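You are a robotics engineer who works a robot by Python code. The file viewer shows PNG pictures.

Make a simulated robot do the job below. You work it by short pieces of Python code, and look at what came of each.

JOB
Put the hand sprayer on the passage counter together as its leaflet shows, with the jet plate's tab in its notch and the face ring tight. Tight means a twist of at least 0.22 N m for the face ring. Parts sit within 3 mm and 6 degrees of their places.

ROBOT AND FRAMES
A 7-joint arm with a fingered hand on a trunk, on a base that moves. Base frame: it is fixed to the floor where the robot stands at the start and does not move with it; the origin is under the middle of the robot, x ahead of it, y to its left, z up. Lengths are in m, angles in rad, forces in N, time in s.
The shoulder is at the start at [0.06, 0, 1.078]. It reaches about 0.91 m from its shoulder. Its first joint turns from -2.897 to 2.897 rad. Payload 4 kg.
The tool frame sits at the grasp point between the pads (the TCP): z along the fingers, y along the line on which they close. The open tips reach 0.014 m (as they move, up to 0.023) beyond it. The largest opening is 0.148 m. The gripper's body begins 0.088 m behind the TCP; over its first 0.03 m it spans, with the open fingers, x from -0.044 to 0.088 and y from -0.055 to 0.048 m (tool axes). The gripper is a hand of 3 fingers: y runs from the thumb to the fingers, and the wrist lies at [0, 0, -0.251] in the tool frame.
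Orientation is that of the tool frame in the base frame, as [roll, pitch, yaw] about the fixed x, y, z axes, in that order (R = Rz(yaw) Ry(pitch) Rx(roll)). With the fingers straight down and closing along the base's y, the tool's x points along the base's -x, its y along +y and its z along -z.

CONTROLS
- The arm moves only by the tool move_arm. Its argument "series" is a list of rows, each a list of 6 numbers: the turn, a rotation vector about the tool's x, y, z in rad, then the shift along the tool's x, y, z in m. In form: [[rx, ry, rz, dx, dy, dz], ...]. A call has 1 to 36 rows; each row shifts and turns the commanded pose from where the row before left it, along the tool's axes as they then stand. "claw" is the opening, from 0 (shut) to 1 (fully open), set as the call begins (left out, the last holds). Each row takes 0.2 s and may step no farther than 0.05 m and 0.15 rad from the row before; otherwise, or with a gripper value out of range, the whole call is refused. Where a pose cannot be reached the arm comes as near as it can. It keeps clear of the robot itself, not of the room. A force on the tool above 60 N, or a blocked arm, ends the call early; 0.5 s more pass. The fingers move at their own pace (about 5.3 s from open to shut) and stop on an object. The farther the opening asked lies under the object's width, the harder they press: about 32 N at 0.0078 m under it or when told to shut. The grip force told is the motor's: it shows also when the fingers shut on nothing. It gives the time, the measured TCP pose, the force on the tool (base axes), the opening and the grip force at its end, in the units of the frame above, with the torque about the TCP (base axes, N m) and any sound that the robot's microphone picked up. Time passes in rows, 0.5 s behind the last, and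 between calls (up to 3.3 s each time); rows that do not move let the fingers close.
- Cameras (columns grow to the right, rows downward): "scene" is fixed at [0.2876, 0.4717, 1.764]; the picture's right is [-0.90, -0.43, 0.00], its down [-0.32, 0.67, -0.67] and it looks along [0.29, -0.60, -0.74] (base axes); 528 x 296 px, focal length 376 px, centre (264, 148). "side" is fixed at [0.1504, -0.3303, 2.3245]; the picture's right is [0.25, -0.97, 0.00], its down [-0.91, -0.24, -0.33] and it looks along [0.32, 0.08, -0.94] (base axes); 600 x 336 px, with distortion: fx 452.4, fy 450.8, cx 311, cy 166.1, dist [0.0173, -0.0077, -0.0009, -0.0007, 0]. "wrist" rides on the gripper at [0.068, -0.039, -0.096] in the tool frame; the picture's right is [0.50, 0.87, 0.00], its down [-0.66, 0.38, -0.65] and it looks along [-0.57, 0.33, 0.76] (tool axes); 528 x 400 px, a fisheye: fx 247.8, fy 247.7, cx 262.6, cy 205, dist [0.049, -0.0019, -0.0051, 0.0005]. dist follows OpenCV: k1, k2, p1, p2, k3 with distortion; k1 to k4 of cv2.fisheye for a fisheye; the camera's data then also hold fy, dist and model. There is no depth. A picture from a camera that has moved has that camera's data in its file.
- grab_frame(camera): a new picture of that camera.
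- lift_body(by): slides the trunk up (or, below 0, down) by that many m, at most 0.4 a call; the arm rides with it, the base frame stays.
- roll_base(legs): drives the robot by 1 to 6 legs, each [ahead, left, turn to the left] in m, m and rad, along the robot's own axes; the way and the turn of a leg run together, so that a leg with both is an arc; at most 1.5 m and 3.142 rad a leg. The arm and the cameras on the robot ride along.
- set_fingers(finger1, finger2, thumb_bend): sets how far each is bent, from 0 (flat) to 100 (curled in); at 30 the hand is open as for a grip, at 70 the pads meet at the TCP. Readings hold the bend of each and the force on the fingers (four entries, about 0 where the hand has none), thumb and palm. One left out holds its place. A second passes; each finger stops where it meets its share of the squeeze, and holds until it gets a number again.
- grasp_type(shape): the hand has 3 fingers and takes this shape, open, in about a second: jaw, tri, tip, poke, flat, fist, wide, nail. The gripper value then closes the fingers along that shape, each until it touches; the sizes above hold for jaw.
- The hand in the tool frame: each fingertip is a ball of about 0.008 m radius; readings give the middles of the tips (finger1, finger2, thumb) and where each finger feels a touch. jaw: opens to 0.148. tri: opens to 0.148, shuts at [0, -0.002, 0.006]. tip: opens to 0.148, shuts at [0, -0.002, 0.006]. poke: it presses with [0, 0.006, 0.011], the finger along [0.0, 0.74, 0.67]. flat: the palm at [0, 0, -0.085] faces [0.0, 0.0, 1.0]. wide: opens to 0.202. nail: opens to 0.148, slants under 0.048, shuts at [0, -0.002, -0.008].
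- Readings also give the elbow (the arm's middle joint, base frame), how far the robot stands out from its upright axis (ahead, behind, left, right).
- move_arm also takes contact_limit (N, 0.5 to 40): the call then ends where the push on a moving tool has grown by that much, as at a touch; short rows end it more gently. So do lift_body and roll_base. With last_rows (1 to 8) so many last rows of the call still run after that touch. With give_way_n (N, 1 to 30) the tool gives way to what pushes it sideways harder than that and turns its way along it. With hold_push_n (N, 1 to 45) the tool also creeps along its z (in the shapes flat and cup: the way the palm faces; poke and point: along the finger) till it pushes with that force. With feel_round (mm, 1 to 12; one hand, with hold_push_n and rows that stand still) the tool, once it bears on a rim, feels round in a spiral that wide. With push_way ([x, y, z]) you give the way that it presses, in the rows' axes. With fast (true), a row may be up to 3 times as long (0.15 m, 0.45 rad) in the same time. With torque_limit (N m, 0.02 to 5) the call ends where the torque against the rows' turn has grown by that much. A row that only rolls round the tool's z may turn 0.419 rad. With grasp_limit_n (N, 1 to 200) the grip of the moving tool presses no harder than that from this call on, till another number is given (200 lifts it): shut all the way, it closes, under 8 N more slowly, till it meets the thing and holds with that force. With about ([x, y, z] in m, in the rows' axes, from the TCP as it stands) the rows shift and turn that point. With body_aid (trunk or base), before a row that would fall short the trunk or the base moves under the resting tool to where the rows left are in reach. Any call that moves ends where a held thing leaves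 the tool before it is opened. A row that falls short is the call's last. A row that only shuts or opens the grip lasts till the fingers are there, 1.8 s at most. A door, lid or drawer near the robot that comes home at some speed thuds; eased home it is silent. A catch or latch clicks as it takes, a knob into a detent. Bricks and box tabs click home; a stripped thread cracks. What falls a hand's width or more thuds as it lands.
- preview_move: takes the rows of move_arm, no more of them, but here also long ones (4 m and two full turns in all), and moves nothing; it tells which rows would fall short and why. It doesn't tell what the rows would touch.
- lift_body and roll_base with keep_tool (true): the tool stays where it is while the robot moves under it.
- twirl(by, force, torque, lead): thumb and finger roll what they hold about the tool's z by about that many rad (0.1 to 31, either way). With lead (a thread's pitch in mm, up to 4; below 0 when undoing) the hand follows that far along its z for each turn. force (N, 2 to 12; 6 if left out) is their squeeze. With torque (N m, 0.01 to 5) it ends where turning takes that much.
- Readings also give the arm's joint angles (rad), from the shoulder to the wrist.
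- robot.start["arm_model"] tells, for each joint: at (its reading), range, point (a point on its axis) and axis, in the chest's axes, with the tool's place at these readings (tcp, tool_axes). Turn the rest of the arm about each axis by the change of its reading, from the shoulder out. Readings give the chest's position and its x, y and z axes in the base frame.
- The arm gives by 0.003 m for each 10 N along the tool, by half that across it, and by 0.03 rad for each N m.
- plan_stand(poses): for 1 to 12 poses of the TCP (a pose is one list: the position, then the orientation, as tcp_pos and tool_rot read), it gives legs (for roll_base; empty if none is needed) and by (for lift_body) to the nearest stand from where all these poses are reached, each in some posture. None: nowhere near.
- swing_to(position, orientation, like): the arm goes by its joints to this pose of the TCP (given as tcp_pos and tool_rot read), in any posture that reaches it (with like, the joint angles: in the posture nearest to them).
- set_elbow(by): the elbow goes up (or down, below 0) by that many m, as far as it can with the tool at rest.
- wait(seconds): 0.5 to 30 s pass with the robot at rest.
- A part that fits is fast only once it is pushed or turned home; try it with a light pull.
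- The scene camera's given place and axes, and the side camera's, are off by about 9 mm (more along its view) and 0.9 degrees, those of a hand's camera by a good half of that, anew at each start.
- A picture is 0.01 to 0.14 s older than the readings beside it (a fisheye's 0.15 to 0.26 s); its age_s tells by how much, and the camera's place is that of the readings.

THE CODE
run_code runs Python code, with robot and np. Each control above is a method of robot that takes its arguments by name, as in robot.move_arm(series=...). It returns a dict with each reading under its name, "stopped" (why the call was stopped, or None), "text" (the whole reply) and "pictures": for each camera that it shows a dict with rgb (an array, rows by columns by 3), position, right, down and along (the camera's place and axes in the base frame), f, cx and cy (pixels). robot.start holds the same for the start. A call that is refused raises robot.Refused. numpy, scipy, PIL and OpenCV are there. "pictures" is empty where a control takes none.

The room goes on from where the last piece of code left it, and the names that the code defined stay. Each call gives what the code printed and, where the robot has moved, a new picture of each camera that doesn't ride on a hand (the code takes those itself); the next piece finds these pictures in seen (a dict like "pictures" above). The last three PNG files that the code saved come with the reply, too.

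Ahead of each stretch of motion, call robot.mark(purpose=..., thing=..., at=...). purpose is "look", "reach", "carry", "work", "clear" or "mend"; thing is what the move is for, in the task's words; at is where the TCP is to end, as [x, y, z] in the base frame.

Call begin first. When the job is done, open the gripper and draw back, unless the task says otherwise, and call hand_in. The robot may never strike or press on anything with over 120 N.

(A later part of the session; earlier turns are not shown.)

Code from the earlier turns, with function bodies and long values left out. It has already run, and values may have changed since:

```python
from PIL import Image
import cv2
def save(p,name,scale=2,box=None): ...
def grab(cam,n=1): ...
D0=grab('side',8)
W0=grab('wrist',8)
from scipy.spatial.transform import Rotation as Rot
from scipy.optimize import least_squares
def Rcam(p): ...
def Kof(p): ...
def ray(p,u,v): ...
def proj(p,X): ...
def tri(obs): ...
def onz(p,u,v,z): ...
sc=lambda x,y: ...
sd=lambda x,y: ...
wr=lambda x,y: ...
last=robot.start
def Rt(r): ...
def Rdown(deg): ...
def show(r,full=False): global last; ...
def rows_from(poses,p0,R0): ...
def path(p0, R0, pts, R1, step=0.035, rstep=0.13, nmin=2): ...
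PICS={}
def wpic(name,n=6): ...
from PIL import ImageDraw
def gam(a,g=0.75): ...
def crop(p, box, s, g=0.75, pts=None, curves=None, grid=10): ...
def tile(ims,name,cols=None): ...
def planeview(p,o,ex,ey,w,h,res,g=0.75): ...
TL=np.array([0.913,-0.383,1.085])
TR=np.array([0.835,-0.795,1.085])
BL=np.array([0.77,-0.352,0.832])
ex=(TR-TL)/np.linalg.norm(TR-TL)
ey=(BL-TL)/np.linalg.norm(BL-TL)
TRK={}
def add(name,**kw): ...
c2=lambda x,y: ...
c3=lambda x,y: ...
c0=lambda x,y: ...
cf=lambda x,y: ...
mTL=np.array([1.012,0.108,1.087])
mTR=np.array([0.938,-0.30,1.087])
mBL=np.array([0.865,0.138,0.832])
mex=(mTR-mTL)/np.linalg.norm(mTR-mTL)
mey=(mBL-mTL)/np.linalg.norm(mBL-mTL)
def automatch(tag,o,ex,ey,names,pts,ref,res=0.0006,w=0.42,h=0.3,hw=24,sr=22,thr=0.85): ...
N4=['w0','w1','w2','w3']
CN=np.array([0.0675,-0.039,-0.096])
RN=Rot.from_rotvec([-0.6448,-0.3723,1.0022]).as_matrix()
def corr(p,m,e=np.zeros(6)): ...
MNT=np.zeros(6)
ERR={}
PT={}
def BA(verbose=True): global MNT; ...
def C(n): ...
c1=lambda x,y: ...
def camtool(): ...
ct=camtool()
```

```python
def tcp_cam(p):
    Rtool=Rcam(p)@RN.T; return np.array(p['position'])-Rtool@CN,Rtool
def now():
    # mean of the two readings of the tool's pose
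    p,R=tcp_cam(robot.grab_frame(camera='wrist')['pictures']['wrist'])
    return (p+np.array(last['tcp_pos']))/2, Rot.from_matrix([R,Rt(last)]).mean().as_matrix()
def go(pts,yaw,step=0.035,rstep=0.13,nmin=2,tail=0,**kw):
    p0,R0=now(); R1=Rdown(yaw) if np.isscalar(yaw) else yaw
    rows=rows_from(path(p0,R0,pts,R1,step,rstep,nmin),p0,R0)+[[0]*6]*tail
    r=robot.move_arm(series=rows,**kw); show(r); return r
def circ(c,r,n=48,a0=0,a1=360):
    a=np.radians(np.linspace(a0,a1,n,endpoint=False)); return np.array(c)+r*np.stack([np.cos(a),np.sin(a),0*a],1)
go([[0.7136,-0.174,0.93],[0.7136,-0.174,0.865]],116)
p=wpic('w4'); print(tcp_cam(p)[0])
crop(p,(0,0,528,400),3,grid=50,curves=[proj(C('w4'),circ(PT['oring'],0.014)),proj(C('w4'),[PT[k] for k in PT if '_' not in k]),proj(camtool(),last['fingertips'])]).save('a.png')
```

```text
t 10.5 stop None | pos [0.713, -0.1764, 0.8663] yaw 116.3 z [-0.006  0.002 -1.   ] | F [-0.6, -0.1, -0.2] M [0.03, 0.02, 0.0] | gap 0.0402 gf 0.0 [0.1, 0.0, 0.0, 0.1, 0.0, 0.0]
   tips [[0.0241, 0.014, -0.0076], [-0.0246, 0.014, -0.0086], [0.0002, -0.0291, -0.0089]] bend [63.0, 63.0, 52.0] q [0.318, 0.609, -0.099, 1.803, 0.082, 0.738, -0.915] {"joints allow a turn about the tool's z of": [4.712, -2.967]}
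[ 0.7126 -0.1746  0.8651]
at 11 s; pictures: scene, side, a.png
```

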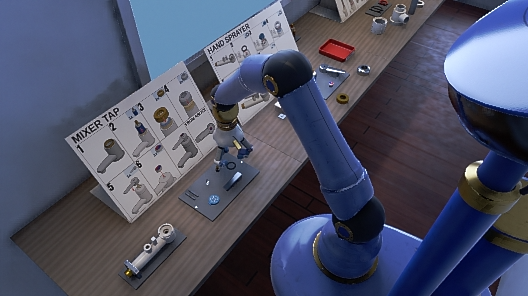

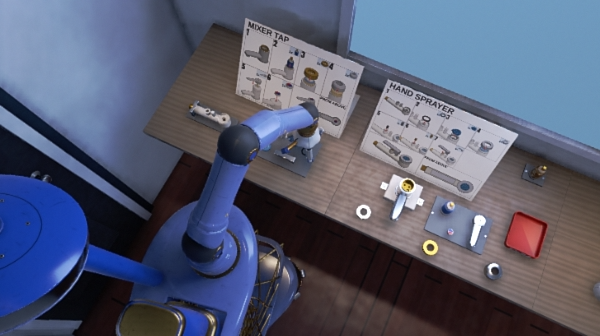

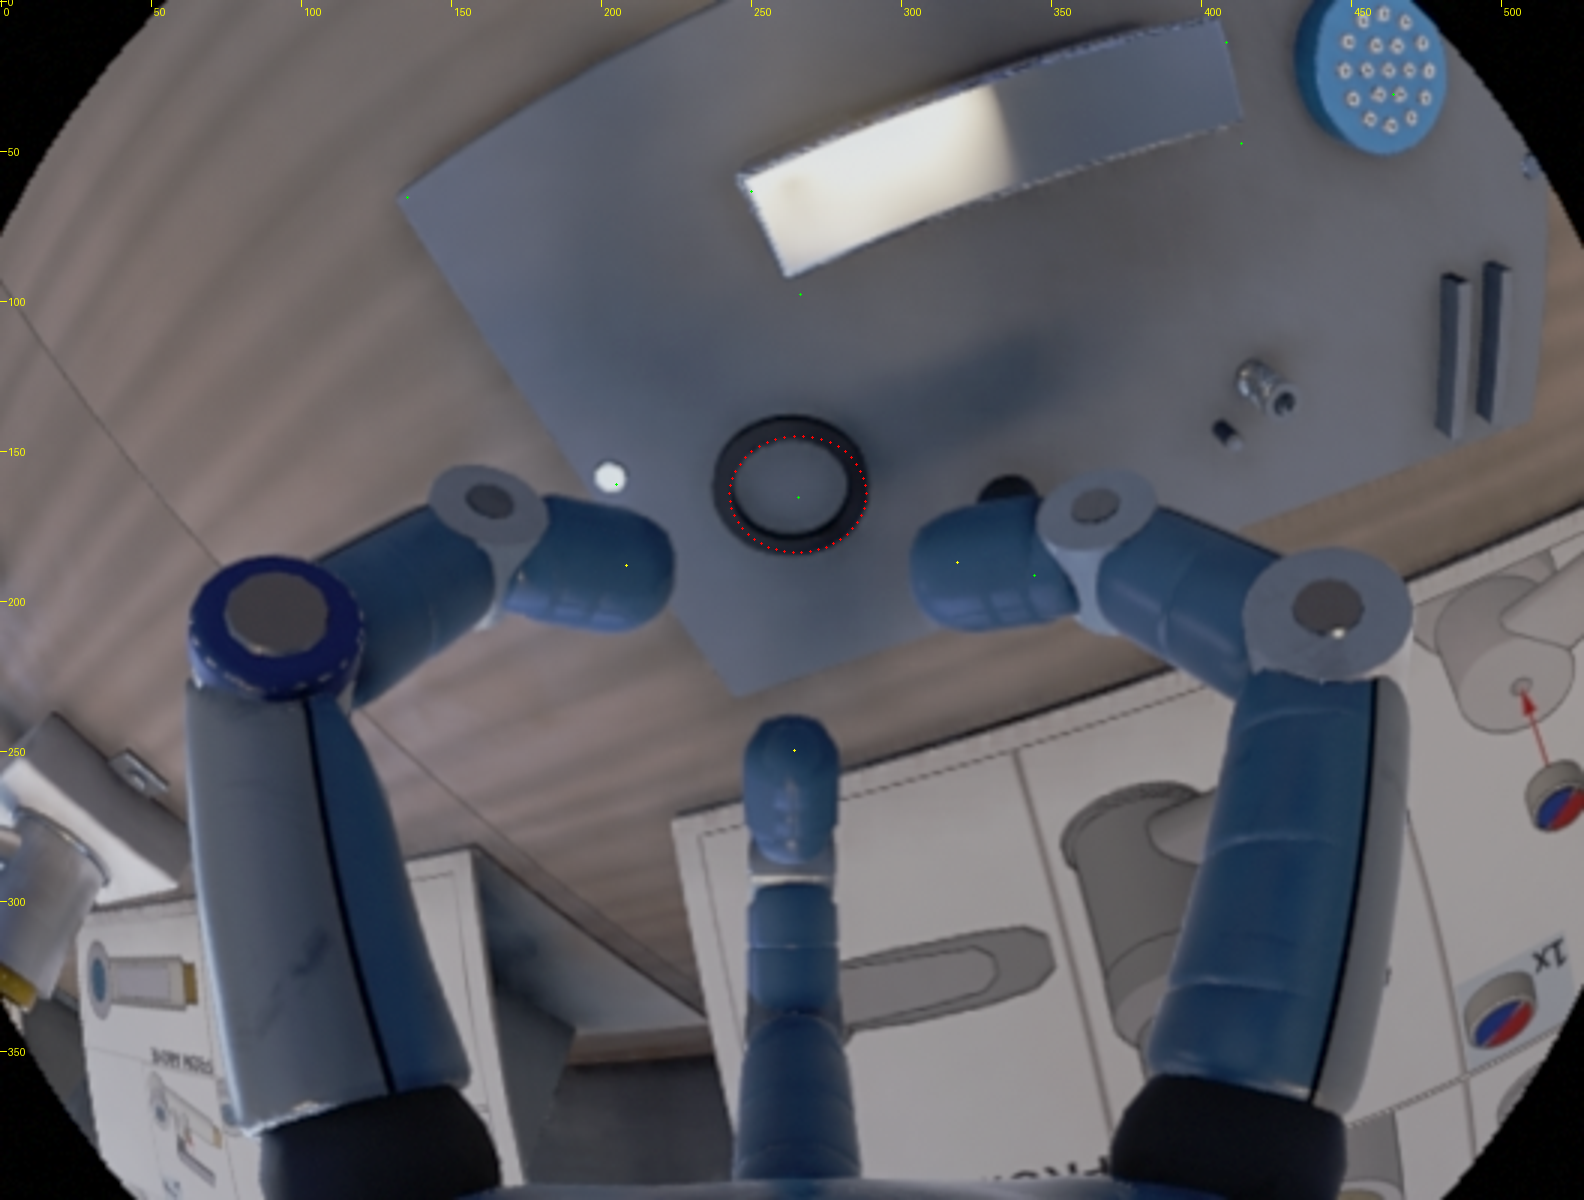

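```python
c4=lambda x,y:(x/3-.5,y/3-.5)
add('oring',w4=c4(791,487)); add('screwR',w4=c4(610.5,477)); add('plate',w4=c4(1389,70)); add('trayB',w4=c4(398,197))
add('levA',w4=c4(741,182)); add('levB',w4=c4(787,277)); add('levC',w4=c4(1219,18)); add('levD',w4=c4(1243,121))
add('spring',w4=c4(1284,401),w3=c3(746,319)); add('trayA',w4=c4(737,697),w1=c1(72,376)); add('trayD',w4=c4(1533,420),w2=c2(897,538))
N5=N4+['w4']
automatch('m1',mTL,mex,mey,N5,[(545,380),(322,282)],'w1')
automatch('m2',mTL,mex,mey,N5,[(270,440),(135,295)],'w2',hw=22)
automatch('s2',TL,ex,ey,N5,[(268,402),(80,388),(130,358),(222,380),(385,412)],'w2',hw=20)
BA()
```

```text
m1 545 380 ['w0', 'w1', 'w2', 'w4']; m1 322 282 ['w0', 'w1', 'w4']; m2 270 440 ['w0', 'w2', 'w4']; m2 135 295 ['w0', 'w2']; s2 268 402 ['w1', 'w2', 'w3']; s2 80 388 ['w2', 'w3']; s2 130 358 ['w2', 'w3']; s2 222 380 ['w2', 'w3']; s2 385 412 ['w1', 'w2', 'w3', 'w4']; 
mount [-0.0021 -0.0013 -0.0003  0.0059  0.006   0.0076] sd [0.0006 0.0006 0.003  0.0009 0.0016 0.0023]
w0 [ 0.      0.0001 -0.     -0.0003 -0.      0.0012] 24 rms 0.17 worst trayB 0.81
w1 [-0.0003 -0.0002 -0.0004 -0.0003  0.0006 -0.0004] 30 rms 0.18 worst trayB 0.73
w2 [-0.0004 -0.0001 -0.0005  0.0008  0.001   0.    ] 34 rms 0.23 worst levD 1.08
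w3 [-0.0002  0.0002  0.0005 -0.0014  0.001   0.0048] 25 rms 0.33 worst levA 1.88
w4 [ 0.001  -0.0001  0.0004  0.0007 -0.0012 -0.0056] 15 rms 0.37 worst s2_385_412 1.77
oring [ 0.7125 -0.1753  0.8318]
screwR [ 0.6895 -0.204   0.8319]
plate [ 0.692  -0.0354  0.8384]
plunger [ 0.7415 -0.14    0.8524]
trayB [ 0.6211 -0.1988  0.8287]
trayC [0.6615 0.0258 0.8282]
ring [ 0.5516 -0.4192  0.8336]
levA [ 0.657  -0.1465  0.853 ]
levB [ 0.6725 -0.1492  0.8521]
levC [ 0.6693 -0.074   0.8524]
levD [ 0.685  -0.0767  0.8521]
spring [ 0.7423 -0.08    0.8425]
trayA [ 0.7569 -0.2222  0.8297]
trayD [0.7946 0.001  0.8316]
at 11 s; pictures: none, as the robot has not moved
```

```python
def sil(cam,c,r,n=60):
    o=np.array(cam['position']); v=np.array(c)-o; D=np.linalg.norm(v); v/=D
    a=np.cross(v,[0,0,1.]); a/=np.linalg.norm(a); b=np.cross(v,a); t=np.linspace(0,2*np.pi,n,endpoint=False); s=r/D
    return proj(cam,o+np.sqrt(1-s*s)*v+s*(np.cos(t)[:,None]*a+np.sin(t)[:,None]*b))
ct=camtool(); ims=[]
OPEN=[[0.071,0.041,0.006],[-0.071,0.041,0.006],[0,-0.082,0.006]]
for n,tips in (('w1',OPEN),('w0',OPEN),('w3',PICS['w3']['r']['fingertips'])):
    for t in tips:
        u,v=proj(ct,t)[0].round().astype(int)
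        ims.append(crop(PICS[n],(u-28,v-26,u+28,v+26),7,g=0.6,curves=[sil(ct,t,0.008,36)]))
tile(ims,'a.png',3)
```

```text
at 11 s; pictures: a.png
```

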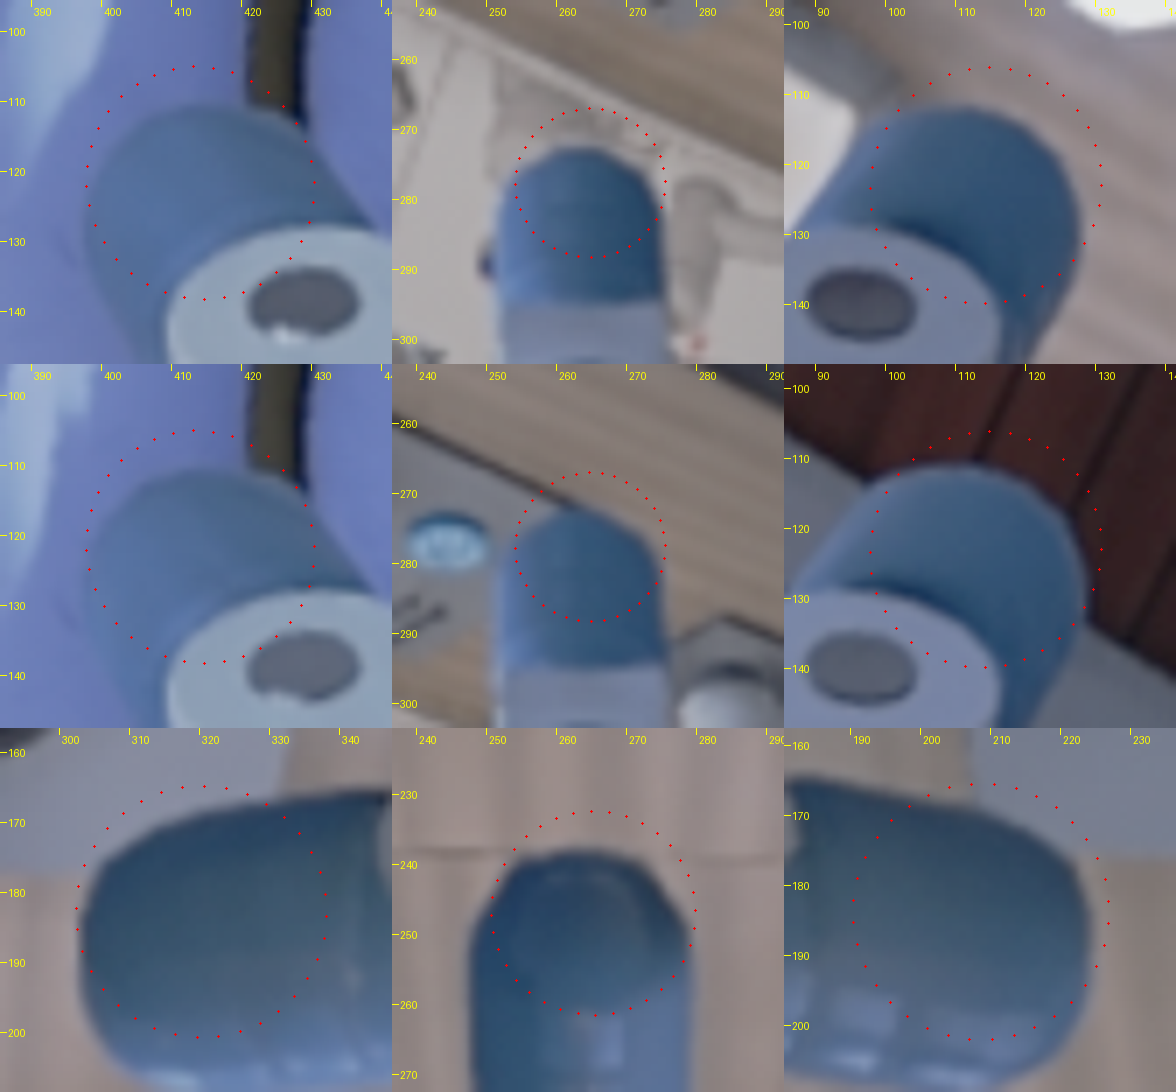

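```python
FT=np.array(OPEN+[[0.0243,0.014,-0.0084],[-0.0243,0.014,-0.0084],[0,-0.0285,-0.0087]])
FU=np.array([[413.3,127.7],[263.5,283],[111.7,128.2],[320.3,186.5],[263.3,252.5],[206,186.5]])
EXTRA=[]   # (tool point, pixel, sigma)
def BA(verbose=True):
    global MNT
    tr={k:t for k,t in TRK.items() if len(t)>1}
    names=sorted({n for t in tr.values() for n in t}); keys=list(tr)
    X0=np.array([tri([(C(n),*uv) for n,uv in tr[k].items()])[0] for k in keys])
    idx={n:[i for i,k in enumerate(keys) if n in tr[k]] for n in names}; uv={n:np.array([tr[keys[i]][n] for i in idx[n]]) for n in names}
    def f(x):
        m=x[:6]; E=x[6:6+6*len(names)].reshape(-1,6); X=x[6+6*len(names):].reshape(-1,3)
        out=[m[:3]/0.004,m[3:]/0.007,(E[:,:3]/[0.0009,0.0009,0.0006]).ravel(),(E[:,3:]/[0.002,0.002,0.004]).ravel()]
        q=dict(W0); q['position']=CN+m[:3]; q['right'],q['down'],q['along']=(RN@Rot.from_rotvec(m[3:]).as_matrix()).T
        out.append((proj(q,FT)-FU).ravel()/1.0)
        for P_,u_,s_ in EXTRA: out.append((proj(q,P_)[0]-u_)/s_)
        for j,n in enumerate(names):
            d=(proj(corr(PICS[n],m,E[j]),X[idx[n]])-uv[n]).ravel()/0.3
            out.append(np.sign(d)*np.sqrt(8*(np.sqrt(1+d*d/4)-1)))
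        return np.concatenate(out)
    s=least_squares(f,np.r_[MNT,np.concatenate([ERR.get(n,np.zeros(6)) for n in names]),X0.ravel()],x_scale=0.001,max_nfev=25)
    MNT=s.x[:6]; E=s.x[6:6+6*len(names)].reshape(-1,6); X=s.x[6+6*len(names):].reshape(-1,3)
    sdv=np.sqrt(np.diag(np.linalg.inv(s.jac.T@s.jac)))
    print('\nmount',MNT,'sd',sdv[:6])
    for j,n in enumerate(names):
        ERR[n]=E[j]; d=proj(corr(PICS[n],MNT,E[j]),X[idx[n]])-uv[n]
        if verbose: print(n,E[j],len(d),'rms %.2f'%np.sqrt((d**2).mean()),'worst',keys[idx[n][np.abs(d).max(1).argmax()]],'%.2f'%np.abs(d).max())
    for k,x in zip(keys,X):
        PT[k]=x
        if verbose and '_' not in k: print(k,x,end='; ')
def truetool(n):
    c=C(n); ct=camtool(); R=Rcam(c)@Rcam(ct).T; return c['position']-R@ct['position'],R
del TRK['s2_385_412']
BA()
p,R=truetool('w4'); print('\ntrue tcp',p,R[:,2],'oring in tool',R.T@(PT['oring']-p),'read',now()[0])
```

```text
mount [-0.0007 -0.0009  0.0019  0.0062  0.0058  0.0065] sd [0.0004 0.0004 0.0004 0.0014 0.0021 0.0023]
w0 [-0.0001 -0.0003  0.0001  0.0001 -0.0002  0.0013] 24 rms 0.11 worst trayB 0.53
w1 [ 0.0001  0.0003 -0.0001 -0.0003  0.0005 -0.0014] 29 rms 0.16 worst trayB 0.49
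w2 [-0.0002 -0.0004 -0.0001  0.0011  0.0013 -0.0005] 33 rms 0.21 worst levD 1.23
w3 [-0.001   0.0006  0.0002 -0.0021  0.0015  0.0064] 24 rms 0.26 worst levA 1.55
w4 [ 0.0012 -0.0001  0.      0.0008 -0.0021 -0.0111] 14 rms 0.12 worst trayB 0.31
oring [ 0.7129 -0.1746  0.8284]; screwR [ 0.6896 -0.2035  0.8282]; plate [ 0.6923 -0.0343  0.8358]; plunger [ 0.7419 -0.139   0.8494]; trayB [ 0.6207 -0.1977  0.8255]; trayC [0.662  0.0277 0.8242]; ring [ 0.5516 -0.4195  0.8303]; levA [ 0.657  -0.1453  0.8502]; levB [ 0.6726 -0.1481  0.8491]; levC [ 0.6695 -0.0729  0.85  ]; levD [ 0.6852 -0.0756  0.8497]; spring [ 0.7427 -0.079   0.8396]; trayA [ 0.7568 -0.2217  0.8267]; trayD [0.796  0.0024 0.8282]; 
true tcp [ 0.7136 -0.1754  0.8652] [-0.0047  0.001  -1.    ] oring in tool [ 0.0008 -0.0001  0.0368] read [ 0.7128 -0.1755  0.8657]
at 11 s; pictures: none, as the robot has not moved
```

```python
Z=[[0]*6]
go([[0.7122,-0.1747,0.831]],116,step=0.015)
wpic('w5')
r=robot.move_arm(series=Z*5,hold_push_n=3); show(r); print(r['text'][-300:])
wpic('w6')
tile([crop(PICS[k],(170,130,360,290),4,grid=20,curves=[proj(camtool(),circ([0,0,z],0.016))]) for k,z in (('w5',0.0026),('w6',-0.002))],'a.png')
```

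```text
t 11.6 stop None | pos [0.7131, -0.1734, 0.8312] yaw 115.6 z [-0.001  0.004 -1.   ] | F [-0.1, -0.6, -0.5] M [0.0, 0.02, 0.02] | gap 0.0402 gf 0.1 [0.0, 0.1, 0.1, 0.0, 0.1, 0.0]
   tips [[0.0241, 0.014, -0.0076], [-0.0246, 0.014, -0.0086], [0.0002, -0.0291, -0.0089]] bend [63.0, 63.0, 52.0] q [0.326, 0.677, -0.087, 1.815, 0.096, 0.654, -0.916] {"joints allow a turn about the tool's z of": [4.712, -2.967]}
t 12.8 stop None | pos [0.7129, -0.1739, 0.8274] yaw 115.6 z [-0.001  0.004 -1.   ] | F [-0.4, -0.1, 3.6] M [0.0, 0.06, -0.01] | gap 0.0409 gf 0.1 [0.4, 1.1, 0.0, 0.0, 2.0, 0.0]
   tips [[0.0241, 0.014, -0.0076], [-0.0246, 0.014, -0.0086], [0.0002, -0.0291, -0.0089]] bend [63.0, 63.0, 52.0] q [0.326, 0.686, -0.087, 1.815, 0.098, 0.646, -0.916] {'mean force': [0.16, -0.17, 0.67], 'touch': [[0.0196, 0.0142, -0.0001], [-0.0208, 0.0119, 0.0], [-0.0011, -0.0276, 0.0001]], "joints allow a turn about the tool's z of": [4.712, -2.967]}
 a turn about the tool's z of: [4.712, -2.967]
trunk travel left (down, up): [-0.513, 0.077]
robot x, y, heading: [0.224, 0.0003, 0.004]
stands out: [0.558, 0.325, 0.323, 0.264]
chest position: [0.2239, 0.0, 1.0772]
chest axes: [[1.0, 0.0045, 0.0001], [-0.0045, 1.0, -0.0001], [-0.0001, 0.0001, 1.0]]
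at 13 s; pictures: scene, side, a.png
```

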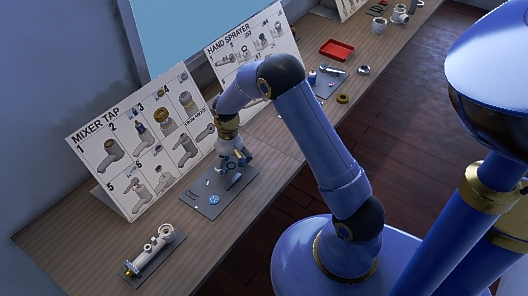

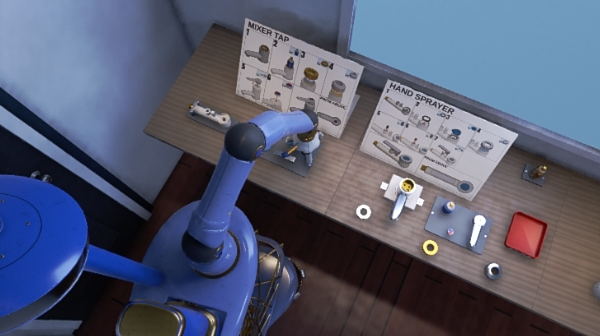

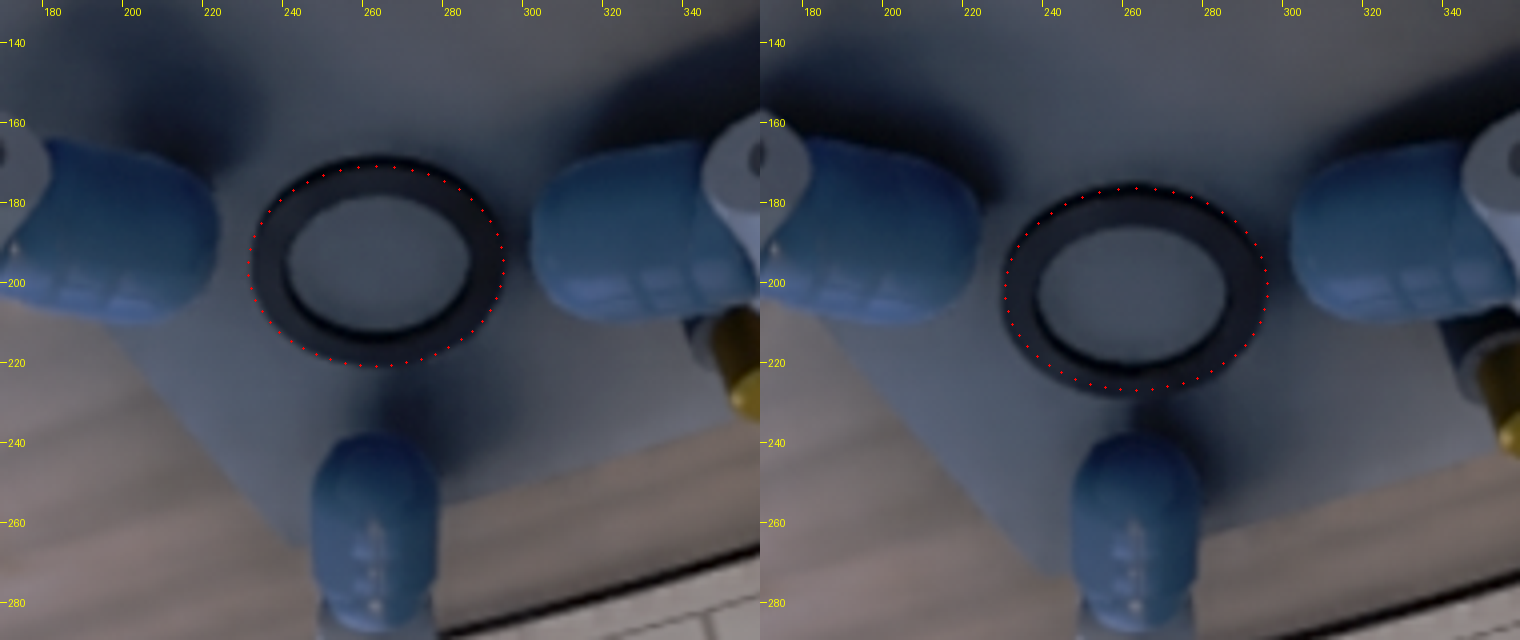

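```python
show(robot.move_arm(series=Z*6,claw=0,grasp_limit_n=5,hold_push_n=3)); wpic('w7')
if last['finger_force']>2 and last['finger_gap']>0.02:
    robot.mark(purpose='carry',thing='seal ring to the sprayer head',at=[0.738,0.128,0.885])
    show(robot.move_arm(series=[[0,0,0,0,0,-0.008]]*4)); wpic('w8')
tile([crop(PICS[k],(170,130,360,290),4,grid=20,curves=[proj(camtool(),circ([0,0,-0.002],0.016))]) for k in ('w7','w8') if k in PICS],'a.png')
```

```text
t 15.2 stop None | pos [0.713, -0.1736, 0.8273] yaw 115.7 z [ 0.001  0.005 -1.   ] | F [0.1, -0.1, 3.7] M [0.03, 0.05, 0.0] | gap 0.0269 gf 5.4 [4.3, 3.6, 0.1, 0.0, 3.5, 0.0]
   tips [[0.0186, 0.0103, -0.0093], [-0.0172, 0.0098, -0.0084], [0.0009, -0.0226, -0.0088]] bend [69.0, 69.0, 56.0] q [0.328, 0.686, -0.086, 1.817, 0.098, 0.646, -0.918] {'mean force': [0.43, 0.17, 3.55], 'touch': [[0.0131, 0.0081, -0.0031], [-0.0127, 0.0059, -0.0026], [0.0009, -0.0162, -0.0032]], "joints allow a turn about the tool's z of": [4.712, -2.967]}
t 16.5 stop None | pos [0.7138, -0.1744, 0.8596] yaw 115.6 z [-0.001  0.004 -1.   ] | F [0.4, 0.1, -0.2] M [-0.03, -0.03, 0.01] | gap 0.0264 gf 5.3 [3.5, 3.1, 0.0, 0.1, 3.2, 0.0]
   tips [[0.0184, 0.0106, -0.0081], [-0.0172, 0.0098, -0.0084], [0.0002, -0.0212, -0.0086]] bend [69.0, 69.0, 56.0] q [0.323, 0.62, -0.093, 1.81, 0.087, 0.716, -0.909] {'touch': [[0.0124, 0.0094, -0.0025], [-0.0136, 0.0059, -0.002], [0.0015, -0.0152, -0.0017]], "joints allow a turn about the tool's z of": [4.712, -2.967]}
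at 16 s; pictures: scene, side, a.png
```

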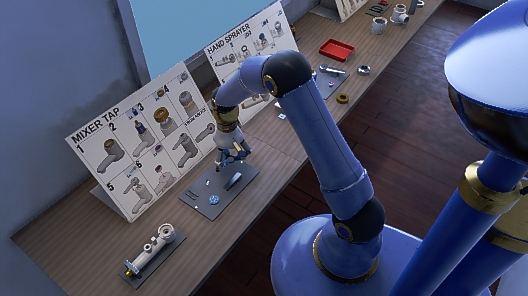

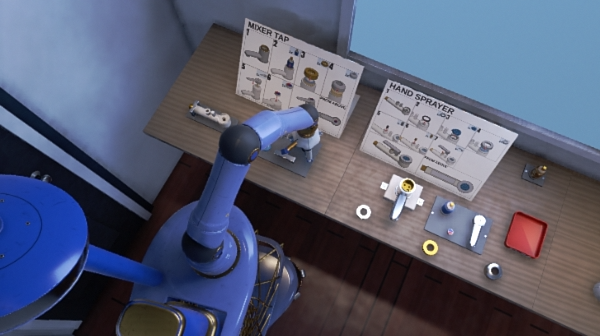

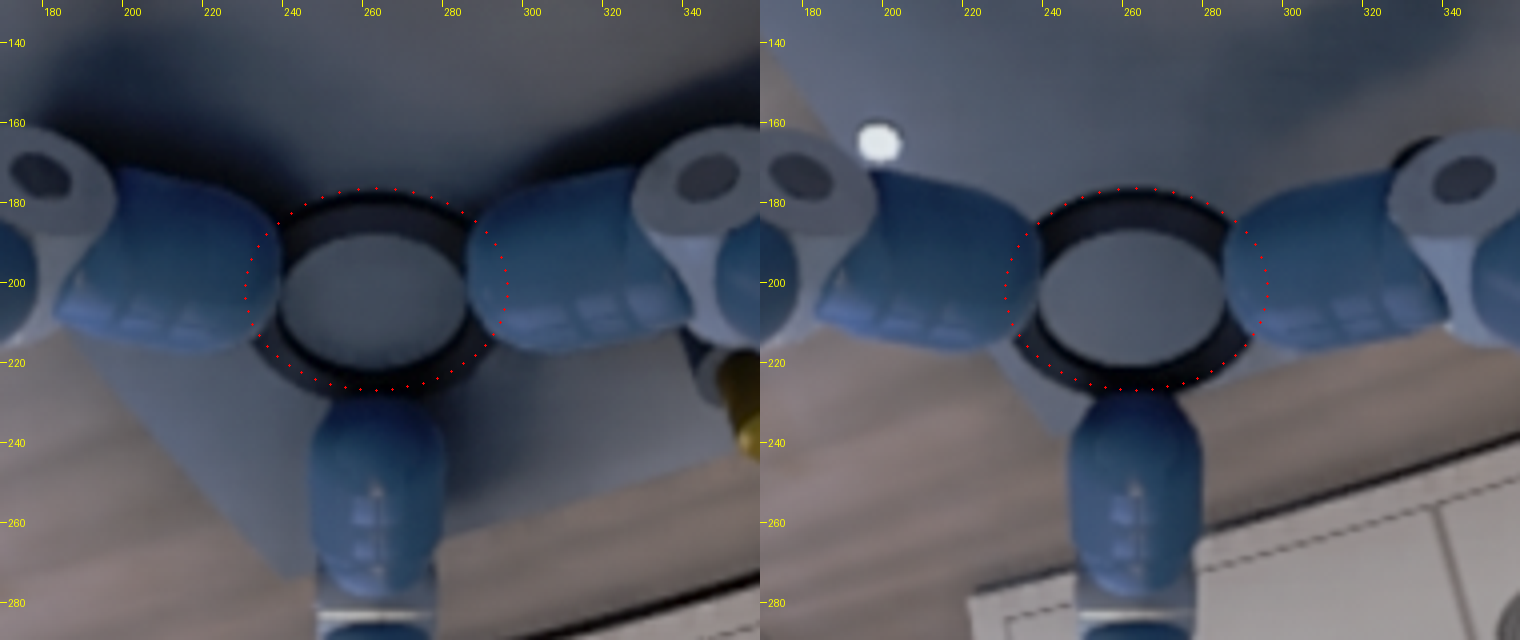

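```python
print(onz(C('w2'),*c2(1258,230),0.879), onz(C('w1'),*c1(1003,803),0.879))
p0,R0=now()
ps=path(p0,R0,[[0.714,-0.165,0.95],[0.725,0.0,0.955],[0.738,0.129,0.925]],Rdown(55))
rows=rows_from(ps,p0,R0); k=min(range(len(ps)),key=lambda i:abs(ps[i][0][1]-0.035))+1
show(robot.move_arm(series=rows[:k])); wpic('w9')
show(robot.move_arm(series=rows[k:])); wpic('w10')
crop(PICS['w9'],(0,0,528,400),3,grid=50).save('a.png'); crop(PICS['w10'],(0,0,528,400),3,grid=50).save('b.png')
```

```text
[0.7376 0.1293 0.879 ] [0.74   0.1254 0.879 ]
t 18.6 stop None | pos [0.7275, 0.0276, 0.9411] yaw 73.1 z [ 0.002 -0.005 -1.   ] | F [0.3, 0.0, -0.3] M [-0.02, -0.03, -0.07] | gap 0.0264 gf 4.9 [3.4, 2.9, 0.0, 0.0, 3.0, 0.0]
   tips [[0.0184, 0.0106, -0.0081], [-0.0172, 0.0098, -0.0084], [0.0002, -0.0212, -0.0086]] bend [69.0, 69.0, 56.0] q [-0.227, 0.431, -0.209, 1.84, 0.108, 0.881, 0.267] {'touch': [[0.0132, 0.0086, -0.0022], [-0.0141, 0.0053, -0.0026], [0.0021, -0.0159, -0.0022]], "joints allow a turn about the tool's z of": [3.491, -4.189]}
t 19.9 stop None | pos [0.7364, 0.1286, 0.9228] yaw 55.0 z [ 0.006 -0.001 -1.   ] | F [0.2, -0.7, 0.2] M [-0.02, 0.01, 0.01] | gap 0.0264 gf 4.6 [3.3, 2.9, 0.0, 0.0, 3.1, 0.0]
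   tips [[0.0184, 0.0106, -0.0081], [-0.0172, 0.0098, -0.0084], [0.0002, -0.0212, -0.0086]] bend [69.0, 69.0, 56.0] q [-0.45, 0.527, -0.234, 1.745, 0.148, 0.883, 0.768] {'touch': [[0.0126, 0.0076, -0.001], [-0.0145, 0.0054, -0.0017], [0.0022, -0.0163, -0.0022]], "joints allow a turn about the tool's z of": [2.967, -4.712]}
at 20 s; pictures: scene, side, a.png, b.png
```

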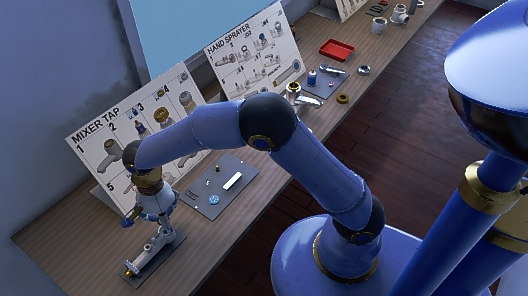

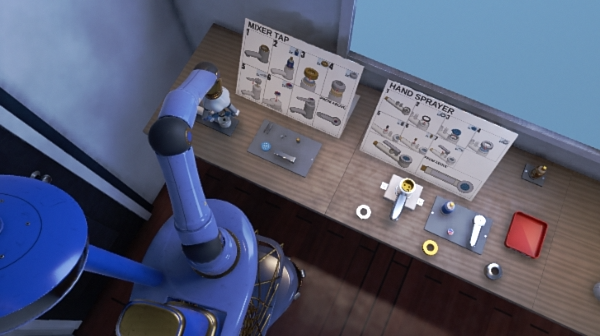

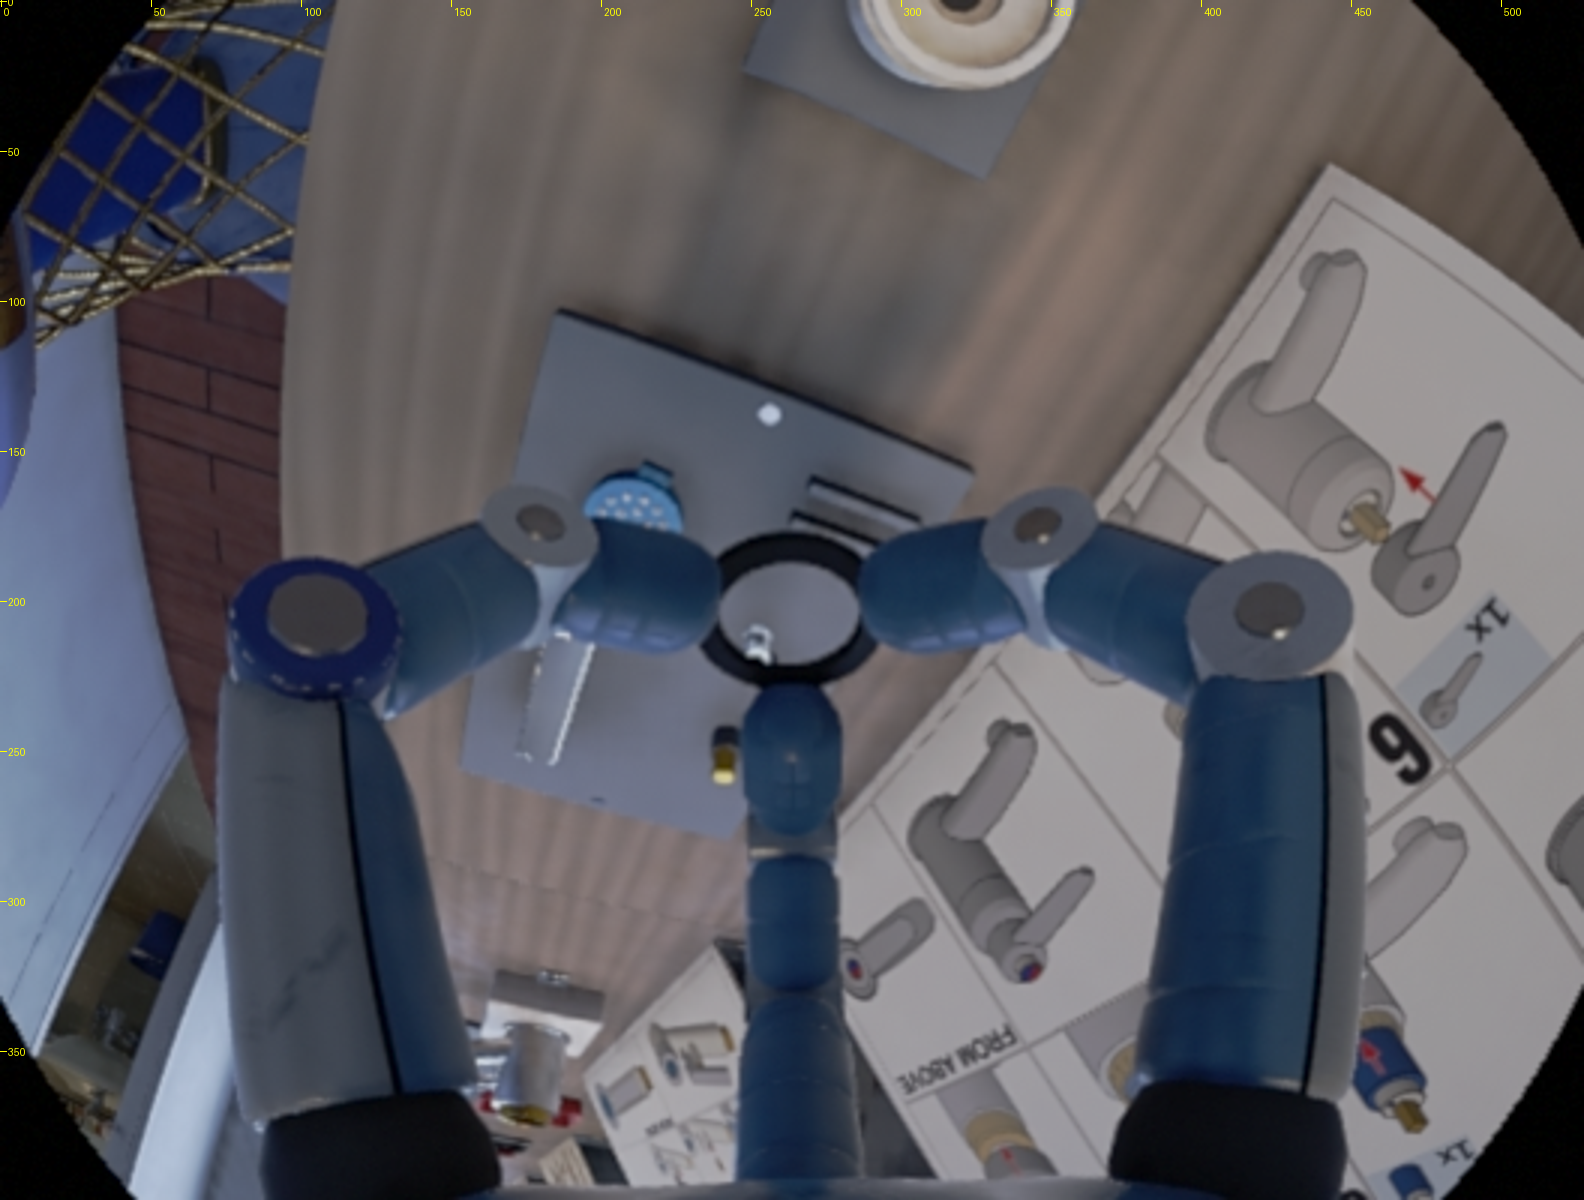

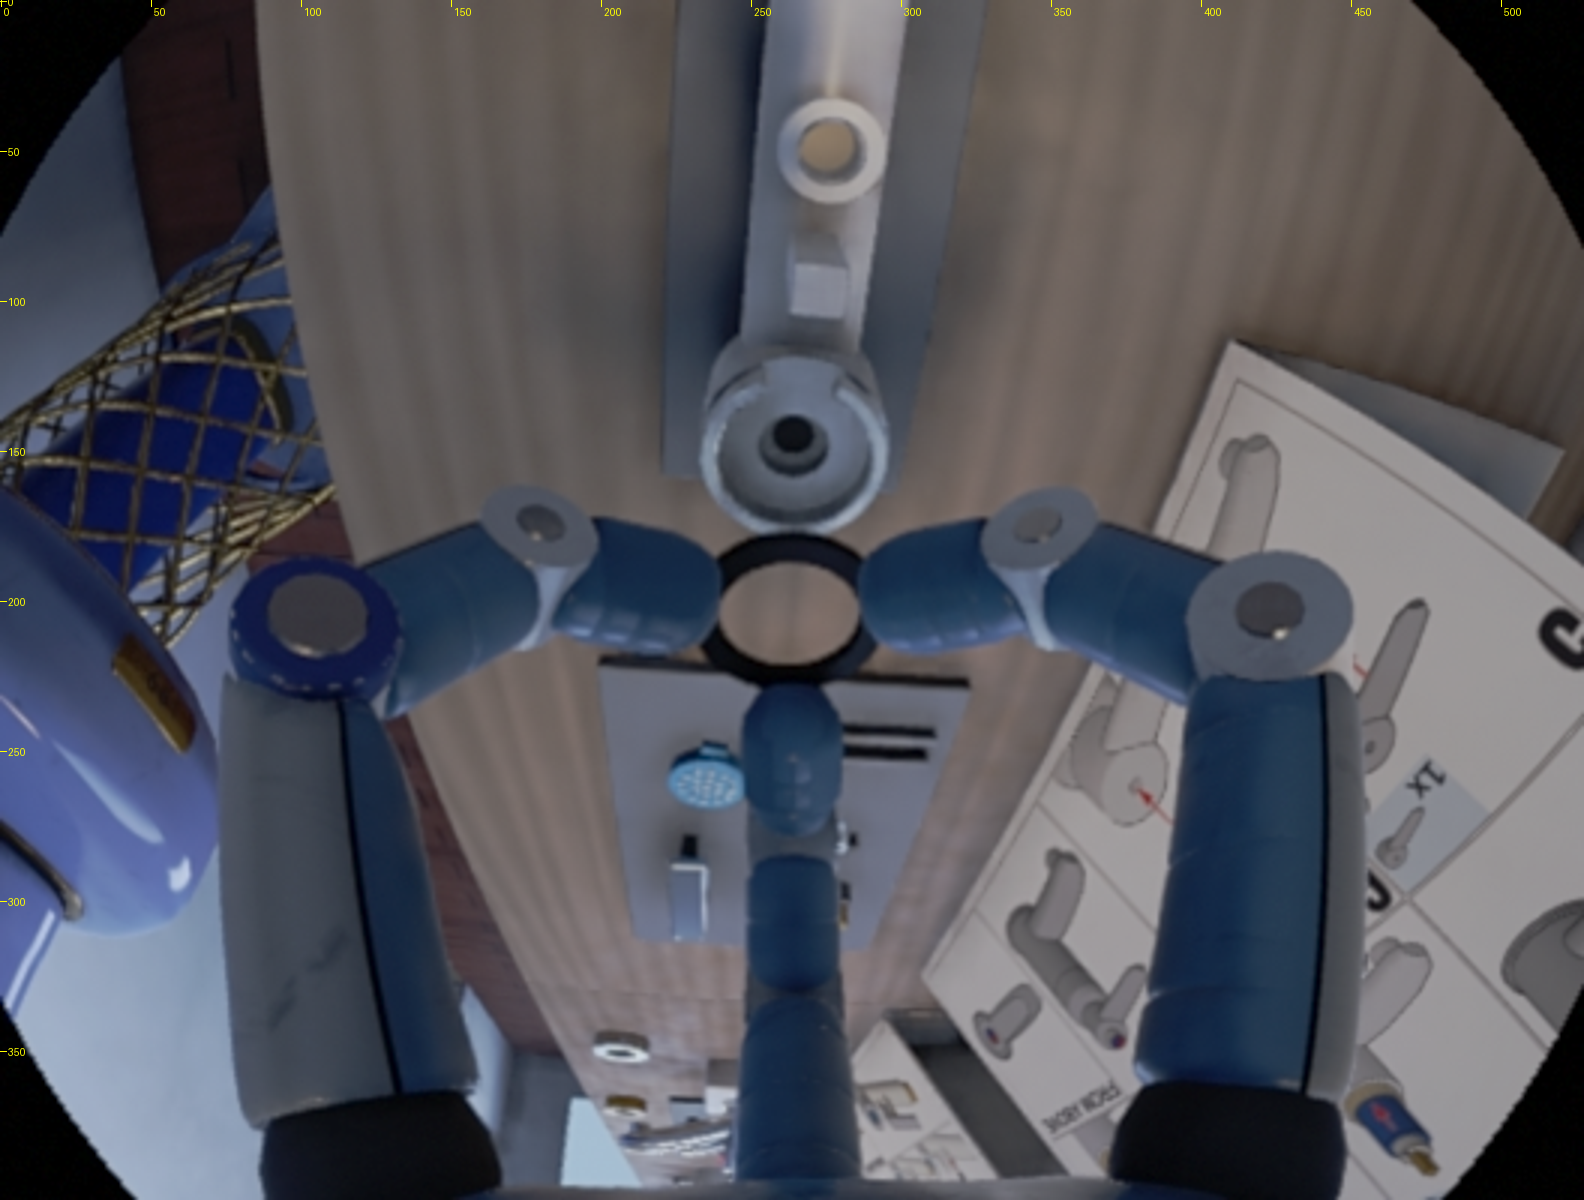

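```python
add('trayC',w9=c4(557,316),w10=c4(598,666)); add('trayD',w9=c4(975,473),w10=c4(972,689)); add('trayB',w9=c4(461,768)); add('plunger',w9=c4(723,776)); add('plate',w10=c4(707,783)); add('ring',w10=c4(621,1052))
NN=['w0','w1','w2','w3','w4','w9','w10']
automatch('m1',mTL,mex,mey,NN,[(472,310),(400,335),(385,425),(490,425),(645,380),(545,380),(298,120),(298,160)],'w1')
automatch('m2',mTL,mex,mey,NN,[(215,235),(137,350),(270,412),(60,455),(135,295)],'w2')
BA()
tile([crop(PICS['w10'],(220,20,310,190),7),crop(PICS['w9'],(270,0,370,70),7)],'a.png')
```

```text
m1 472 310 ['w0', 'w1', 'w2', 'w3', 'w9']; m1 400 335 ['w0', 'w1', 'w3', 'w9']; m1 385 425 ['w0', 'w1', 'w3', 'w9', 'w10']; m1 490 425 ['w0', 'w1', 'w3', 'w4', 'w9', 'w10']; m1 645 380 ['w0', 'w1', 'w2', 'w10']; m1 545 380 ['w0', 'w1', 'w2', 'w4', 'w9', 'w10']; m1 298 120 ['w0', 'w1', 'w2', 'w9', 'w10']; m1 298 160 ['w0', 'w1', 'w10']; m2 215 235 ['w0', 'w2', 'w9']; m2 137 350 ['w0', 'w2', 'w9']; m2 60 455 ['w1', 'w2', 'w9', 'w10']; m2 135 295 ['w0', 'w2', 'w9', 'w10']; 
mount [-0.0006 -0.001   0.0019  0.0057  0.0066  0.0044] sd [0.0003 0.0003 0.0004 0.0012 0.0018 0.0019]
w0 [-0.0001 -0.0004 -0.      0.0001  0.0002  0.0005] 24 rms 0.13 worst trayB 0.57
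w1 [ 0.      0.0002 -0.0002 -0.0002  0.0008 -0.0017] 29 rms 0.17 worst trayB 0.48
w10 [ 0.0003 -0.0003 -0.0003  0.0016  0.0023  0.0049] 12 rms 0.15 worst plate 0.44
w2 [-0.0005 -0.0005  0.      0.0018  0.001  -0.0011] 33 rms 0.23 worst levD 1.15
w3 [-0.0012  0.0009  0.0005 -0.0021  0.0021  0.0053] 24 rms 0.27 worst levA 1.55
w4 [ 0.0008  0.0002  0.0003 -0.0004 -0.0032 -0.012 ] 15 rms 0.14 worst m1_490_425 0.35
w9 [ 0.0006 -0.0002 -0.0004  0.0002 -0.0022  0.0029] 14 rms 0.13 worst plunger 0.32
oring [ 0.7125 -0.1744  0.8288]; screwR [ 0.6893 -0.2033  0.8287]; plate [ 0.692  -0.0337  0.8353]; plunger [ 0.7412 -0.1385  0.85  ]; trayB [ 0.6204 -0.1975  0.8262]; trayC [0.6607 0.027  0.8259]; ring [ 0.5516 -0.4192  0.8312]; levA [ 0.6566 -0.1451  0.8505]; levB [ 0.6722 -0.148   0.8493]; levC [ 0.6691 -0.0726  0.8501]; levD [ 0.6848 -0.0753  0.8497]; spring [ 0.7423 -0.0787  0.8398]; trayA [ 0.7564 -0.2213  0.8275]; trayD [0.7968 0.0039 0.8271];
at 20 s; pictures: a.png
```

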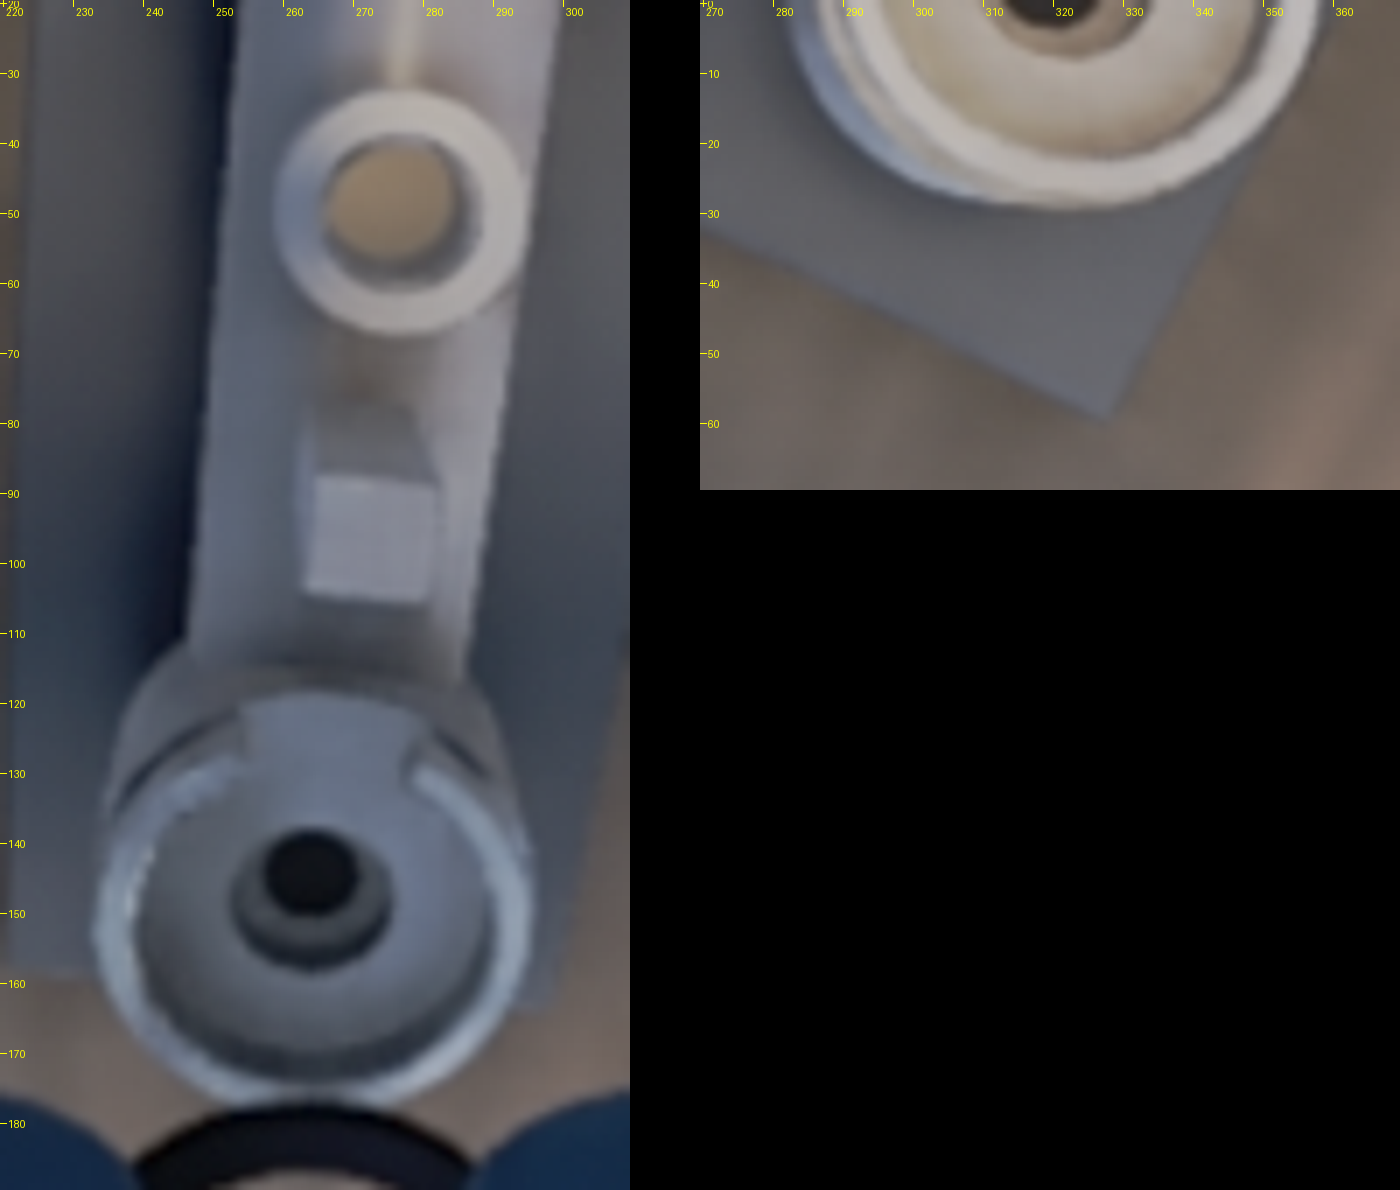

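```python
from scipy.ndimage import map_coordinates, gaussian_filter1d
def edges(img,cam,c,r,angs,pol,sr=2.5,chan=None):
    g=np.asarray(img).astype(float); g=g.mean(2) if chan is None else g@np.array(chan)
    out=[]
    for a in np.radians(angs):
        e=np.array([np.cos(a),np.sin(a),0]); t=np.array([-e[1],e[0],0]); P=np.array(c)+r*e
        u,ut,ue=proj(cam,[P,P+1e-4*t,P+1e-4*e]); tt=(ut-u)/np.linalg.norm(ut-u); n=np.array([tt[1],-tt[0]]); n*=np.sign(n@(ue-u))
        s=np.arange(-sr-2,sr+2.01,0.1); pr=sum(map_coordinates(g,[u[1]+s*n[1]+o*tt[1],u[0]+s*n[0]+o*tt[0]],order=1,mode='nearest') for o in(-.7,0,.7))
        d=gaussian_filter1d(pr,6,order=1)*(pol or 1)
        if pol==0: d=abs(d)
        d[abs(s)>sr]=-1e9; i=d.argmax()
        if abs(s[i])<sr-0.15 and 1<u[1]<398: out.append(u+s[i]*n)
    return np.array(out)
def fitc(sets,c0,radii,fixz=False,fixr=False):
    # sets: (cam, pixels, index of radius); concentric level circles
    R_=[[ray(cam,*u) for u in px] for cam,px,i in sets]
    def un(x):
        c=np.array([x[0],x[1],c0[2] if fixz else x[2]]); return c,(np.array(radii) if fixr else x[3:])
    def f(x):
        c,rr=un(x); o=[]
        for rs,(cam,px,i) in zip(R_,sets):
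            o+=[np.linalg.norm((a+d*(c[2]-a[2])/d[2]-c)[:2])-rr[i] for a,d in rs]
        return np.r_[o,1e-4*(x-np.r_[c0,radii])]
    s=least_squares(f,np.r_[c0,radii],loss='soft_l1',f_scale=0.0002,x_scale=0.001,gtol=1e-14); c,rr=un(s.x)
    return c,rr,float(np.sqrt((s.fun**2).mean()))
q10=lambda x,y:(220+x/7-.5,20+y/7-.5); q9=lambda x,y:(270+x/7-.5-100,y/7-.5)
sets=[(C('w10'),[q10(*a) for a in [(93,935),(532,930),(150,1047),(475,1047),(400,1098),(225,1098),(480,800)]],0),(C('w10'),[q10(*a) for a in [(133,935),(496,930),(312,1083),(440,803),(185,810)]],1),
(C('w9'),[q9(*a) for a in [(1085,209),(1318,20),(1260,130)]],0),(C('w9'),[q9(*a) for a in [(1085,160),(1272,20),(890,40),(1220,105)]],1)]
c,rr,e=fitc(sets,[0.738,0.129,0.88],[0.019,0.016]); print(c,rr,e)
for it in range(2):
    sets=[(C('w10'),edges(PICS['w10']['rgb'],C('w10'),c,rr[0],np.r_[165:240:6,295:365:6],-1),0),(C('w10'),edges(PICS['w10']['rgb'],C('w10'),c,rr[1],np.r_[120:410:6],1),1),
      (C('w9'),edges(PICS['w9']['rgb'],C('w9'),c,rr[0],np.r_[270:350:6],-1),0),(C('w9'),edges(PICS['w9']['rgb'],C('w9'),c,rr[1],np.r_[190:350:6],1),1),
      (C('w2'),edges(PICS['w2']['rgb'],C('w2'),c,rr[0],np.r_[-40:45:10],-1),0)]
    c,rr,e=fitc(sets,c,rr); print(c,rr,e)
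HEAD,HR=c,rr
p,R=truetool('w10'); print('true tcp',p,'head in tool',R.T@(HEAD-p),'read',now()[0])
ct=camtool()
so=[(ct,edges(PICS['w10']['rgb'],ct,[0,0,-0.003],0.0118,np.r_[-80:20:8],-1),1),(ct,edges(PICS['w10']['rgb'],ct,[0,0,-0.003],0.0163,np.r_[90:120:5,180:210:5],1),0)]
print(fitc(so,[0,0,-0.003],[0.016,0.0118],fixz=True))
tile([crop(PICS['w10'],(220,100,310,240),7,curves=[proj(C('w10'),circ(c,r)) for r in rr]+[so[0][1],so[1][1]]),crop(PICS['w2'],(460,30,528,100),9,curves=[proj(C('w2'),circ(c,r)) for r in rr])],'a.png')
```

```text
[0.7395 0.131  0.8761] [0.0202 0.0167] 0.0002612356665851476
[0.7396 0.1311 0.8769] [0.0199 0.0167] 0.00031517475521419396
[0.7396 0.1311 0.877 ] [0.0199 0.0167] 0.0002898961275686112
true tcp [0.738  0.129  0.9225] head in tool [ 0.0025 -0.0001  0.0455] read [0.737  0.1289 0.9228]
(array([-0.001, -0.   , -0.003]), array([0.0161, 0.0117]), 0.00014646377224604418)
at 20 s; pictures: a.png
```

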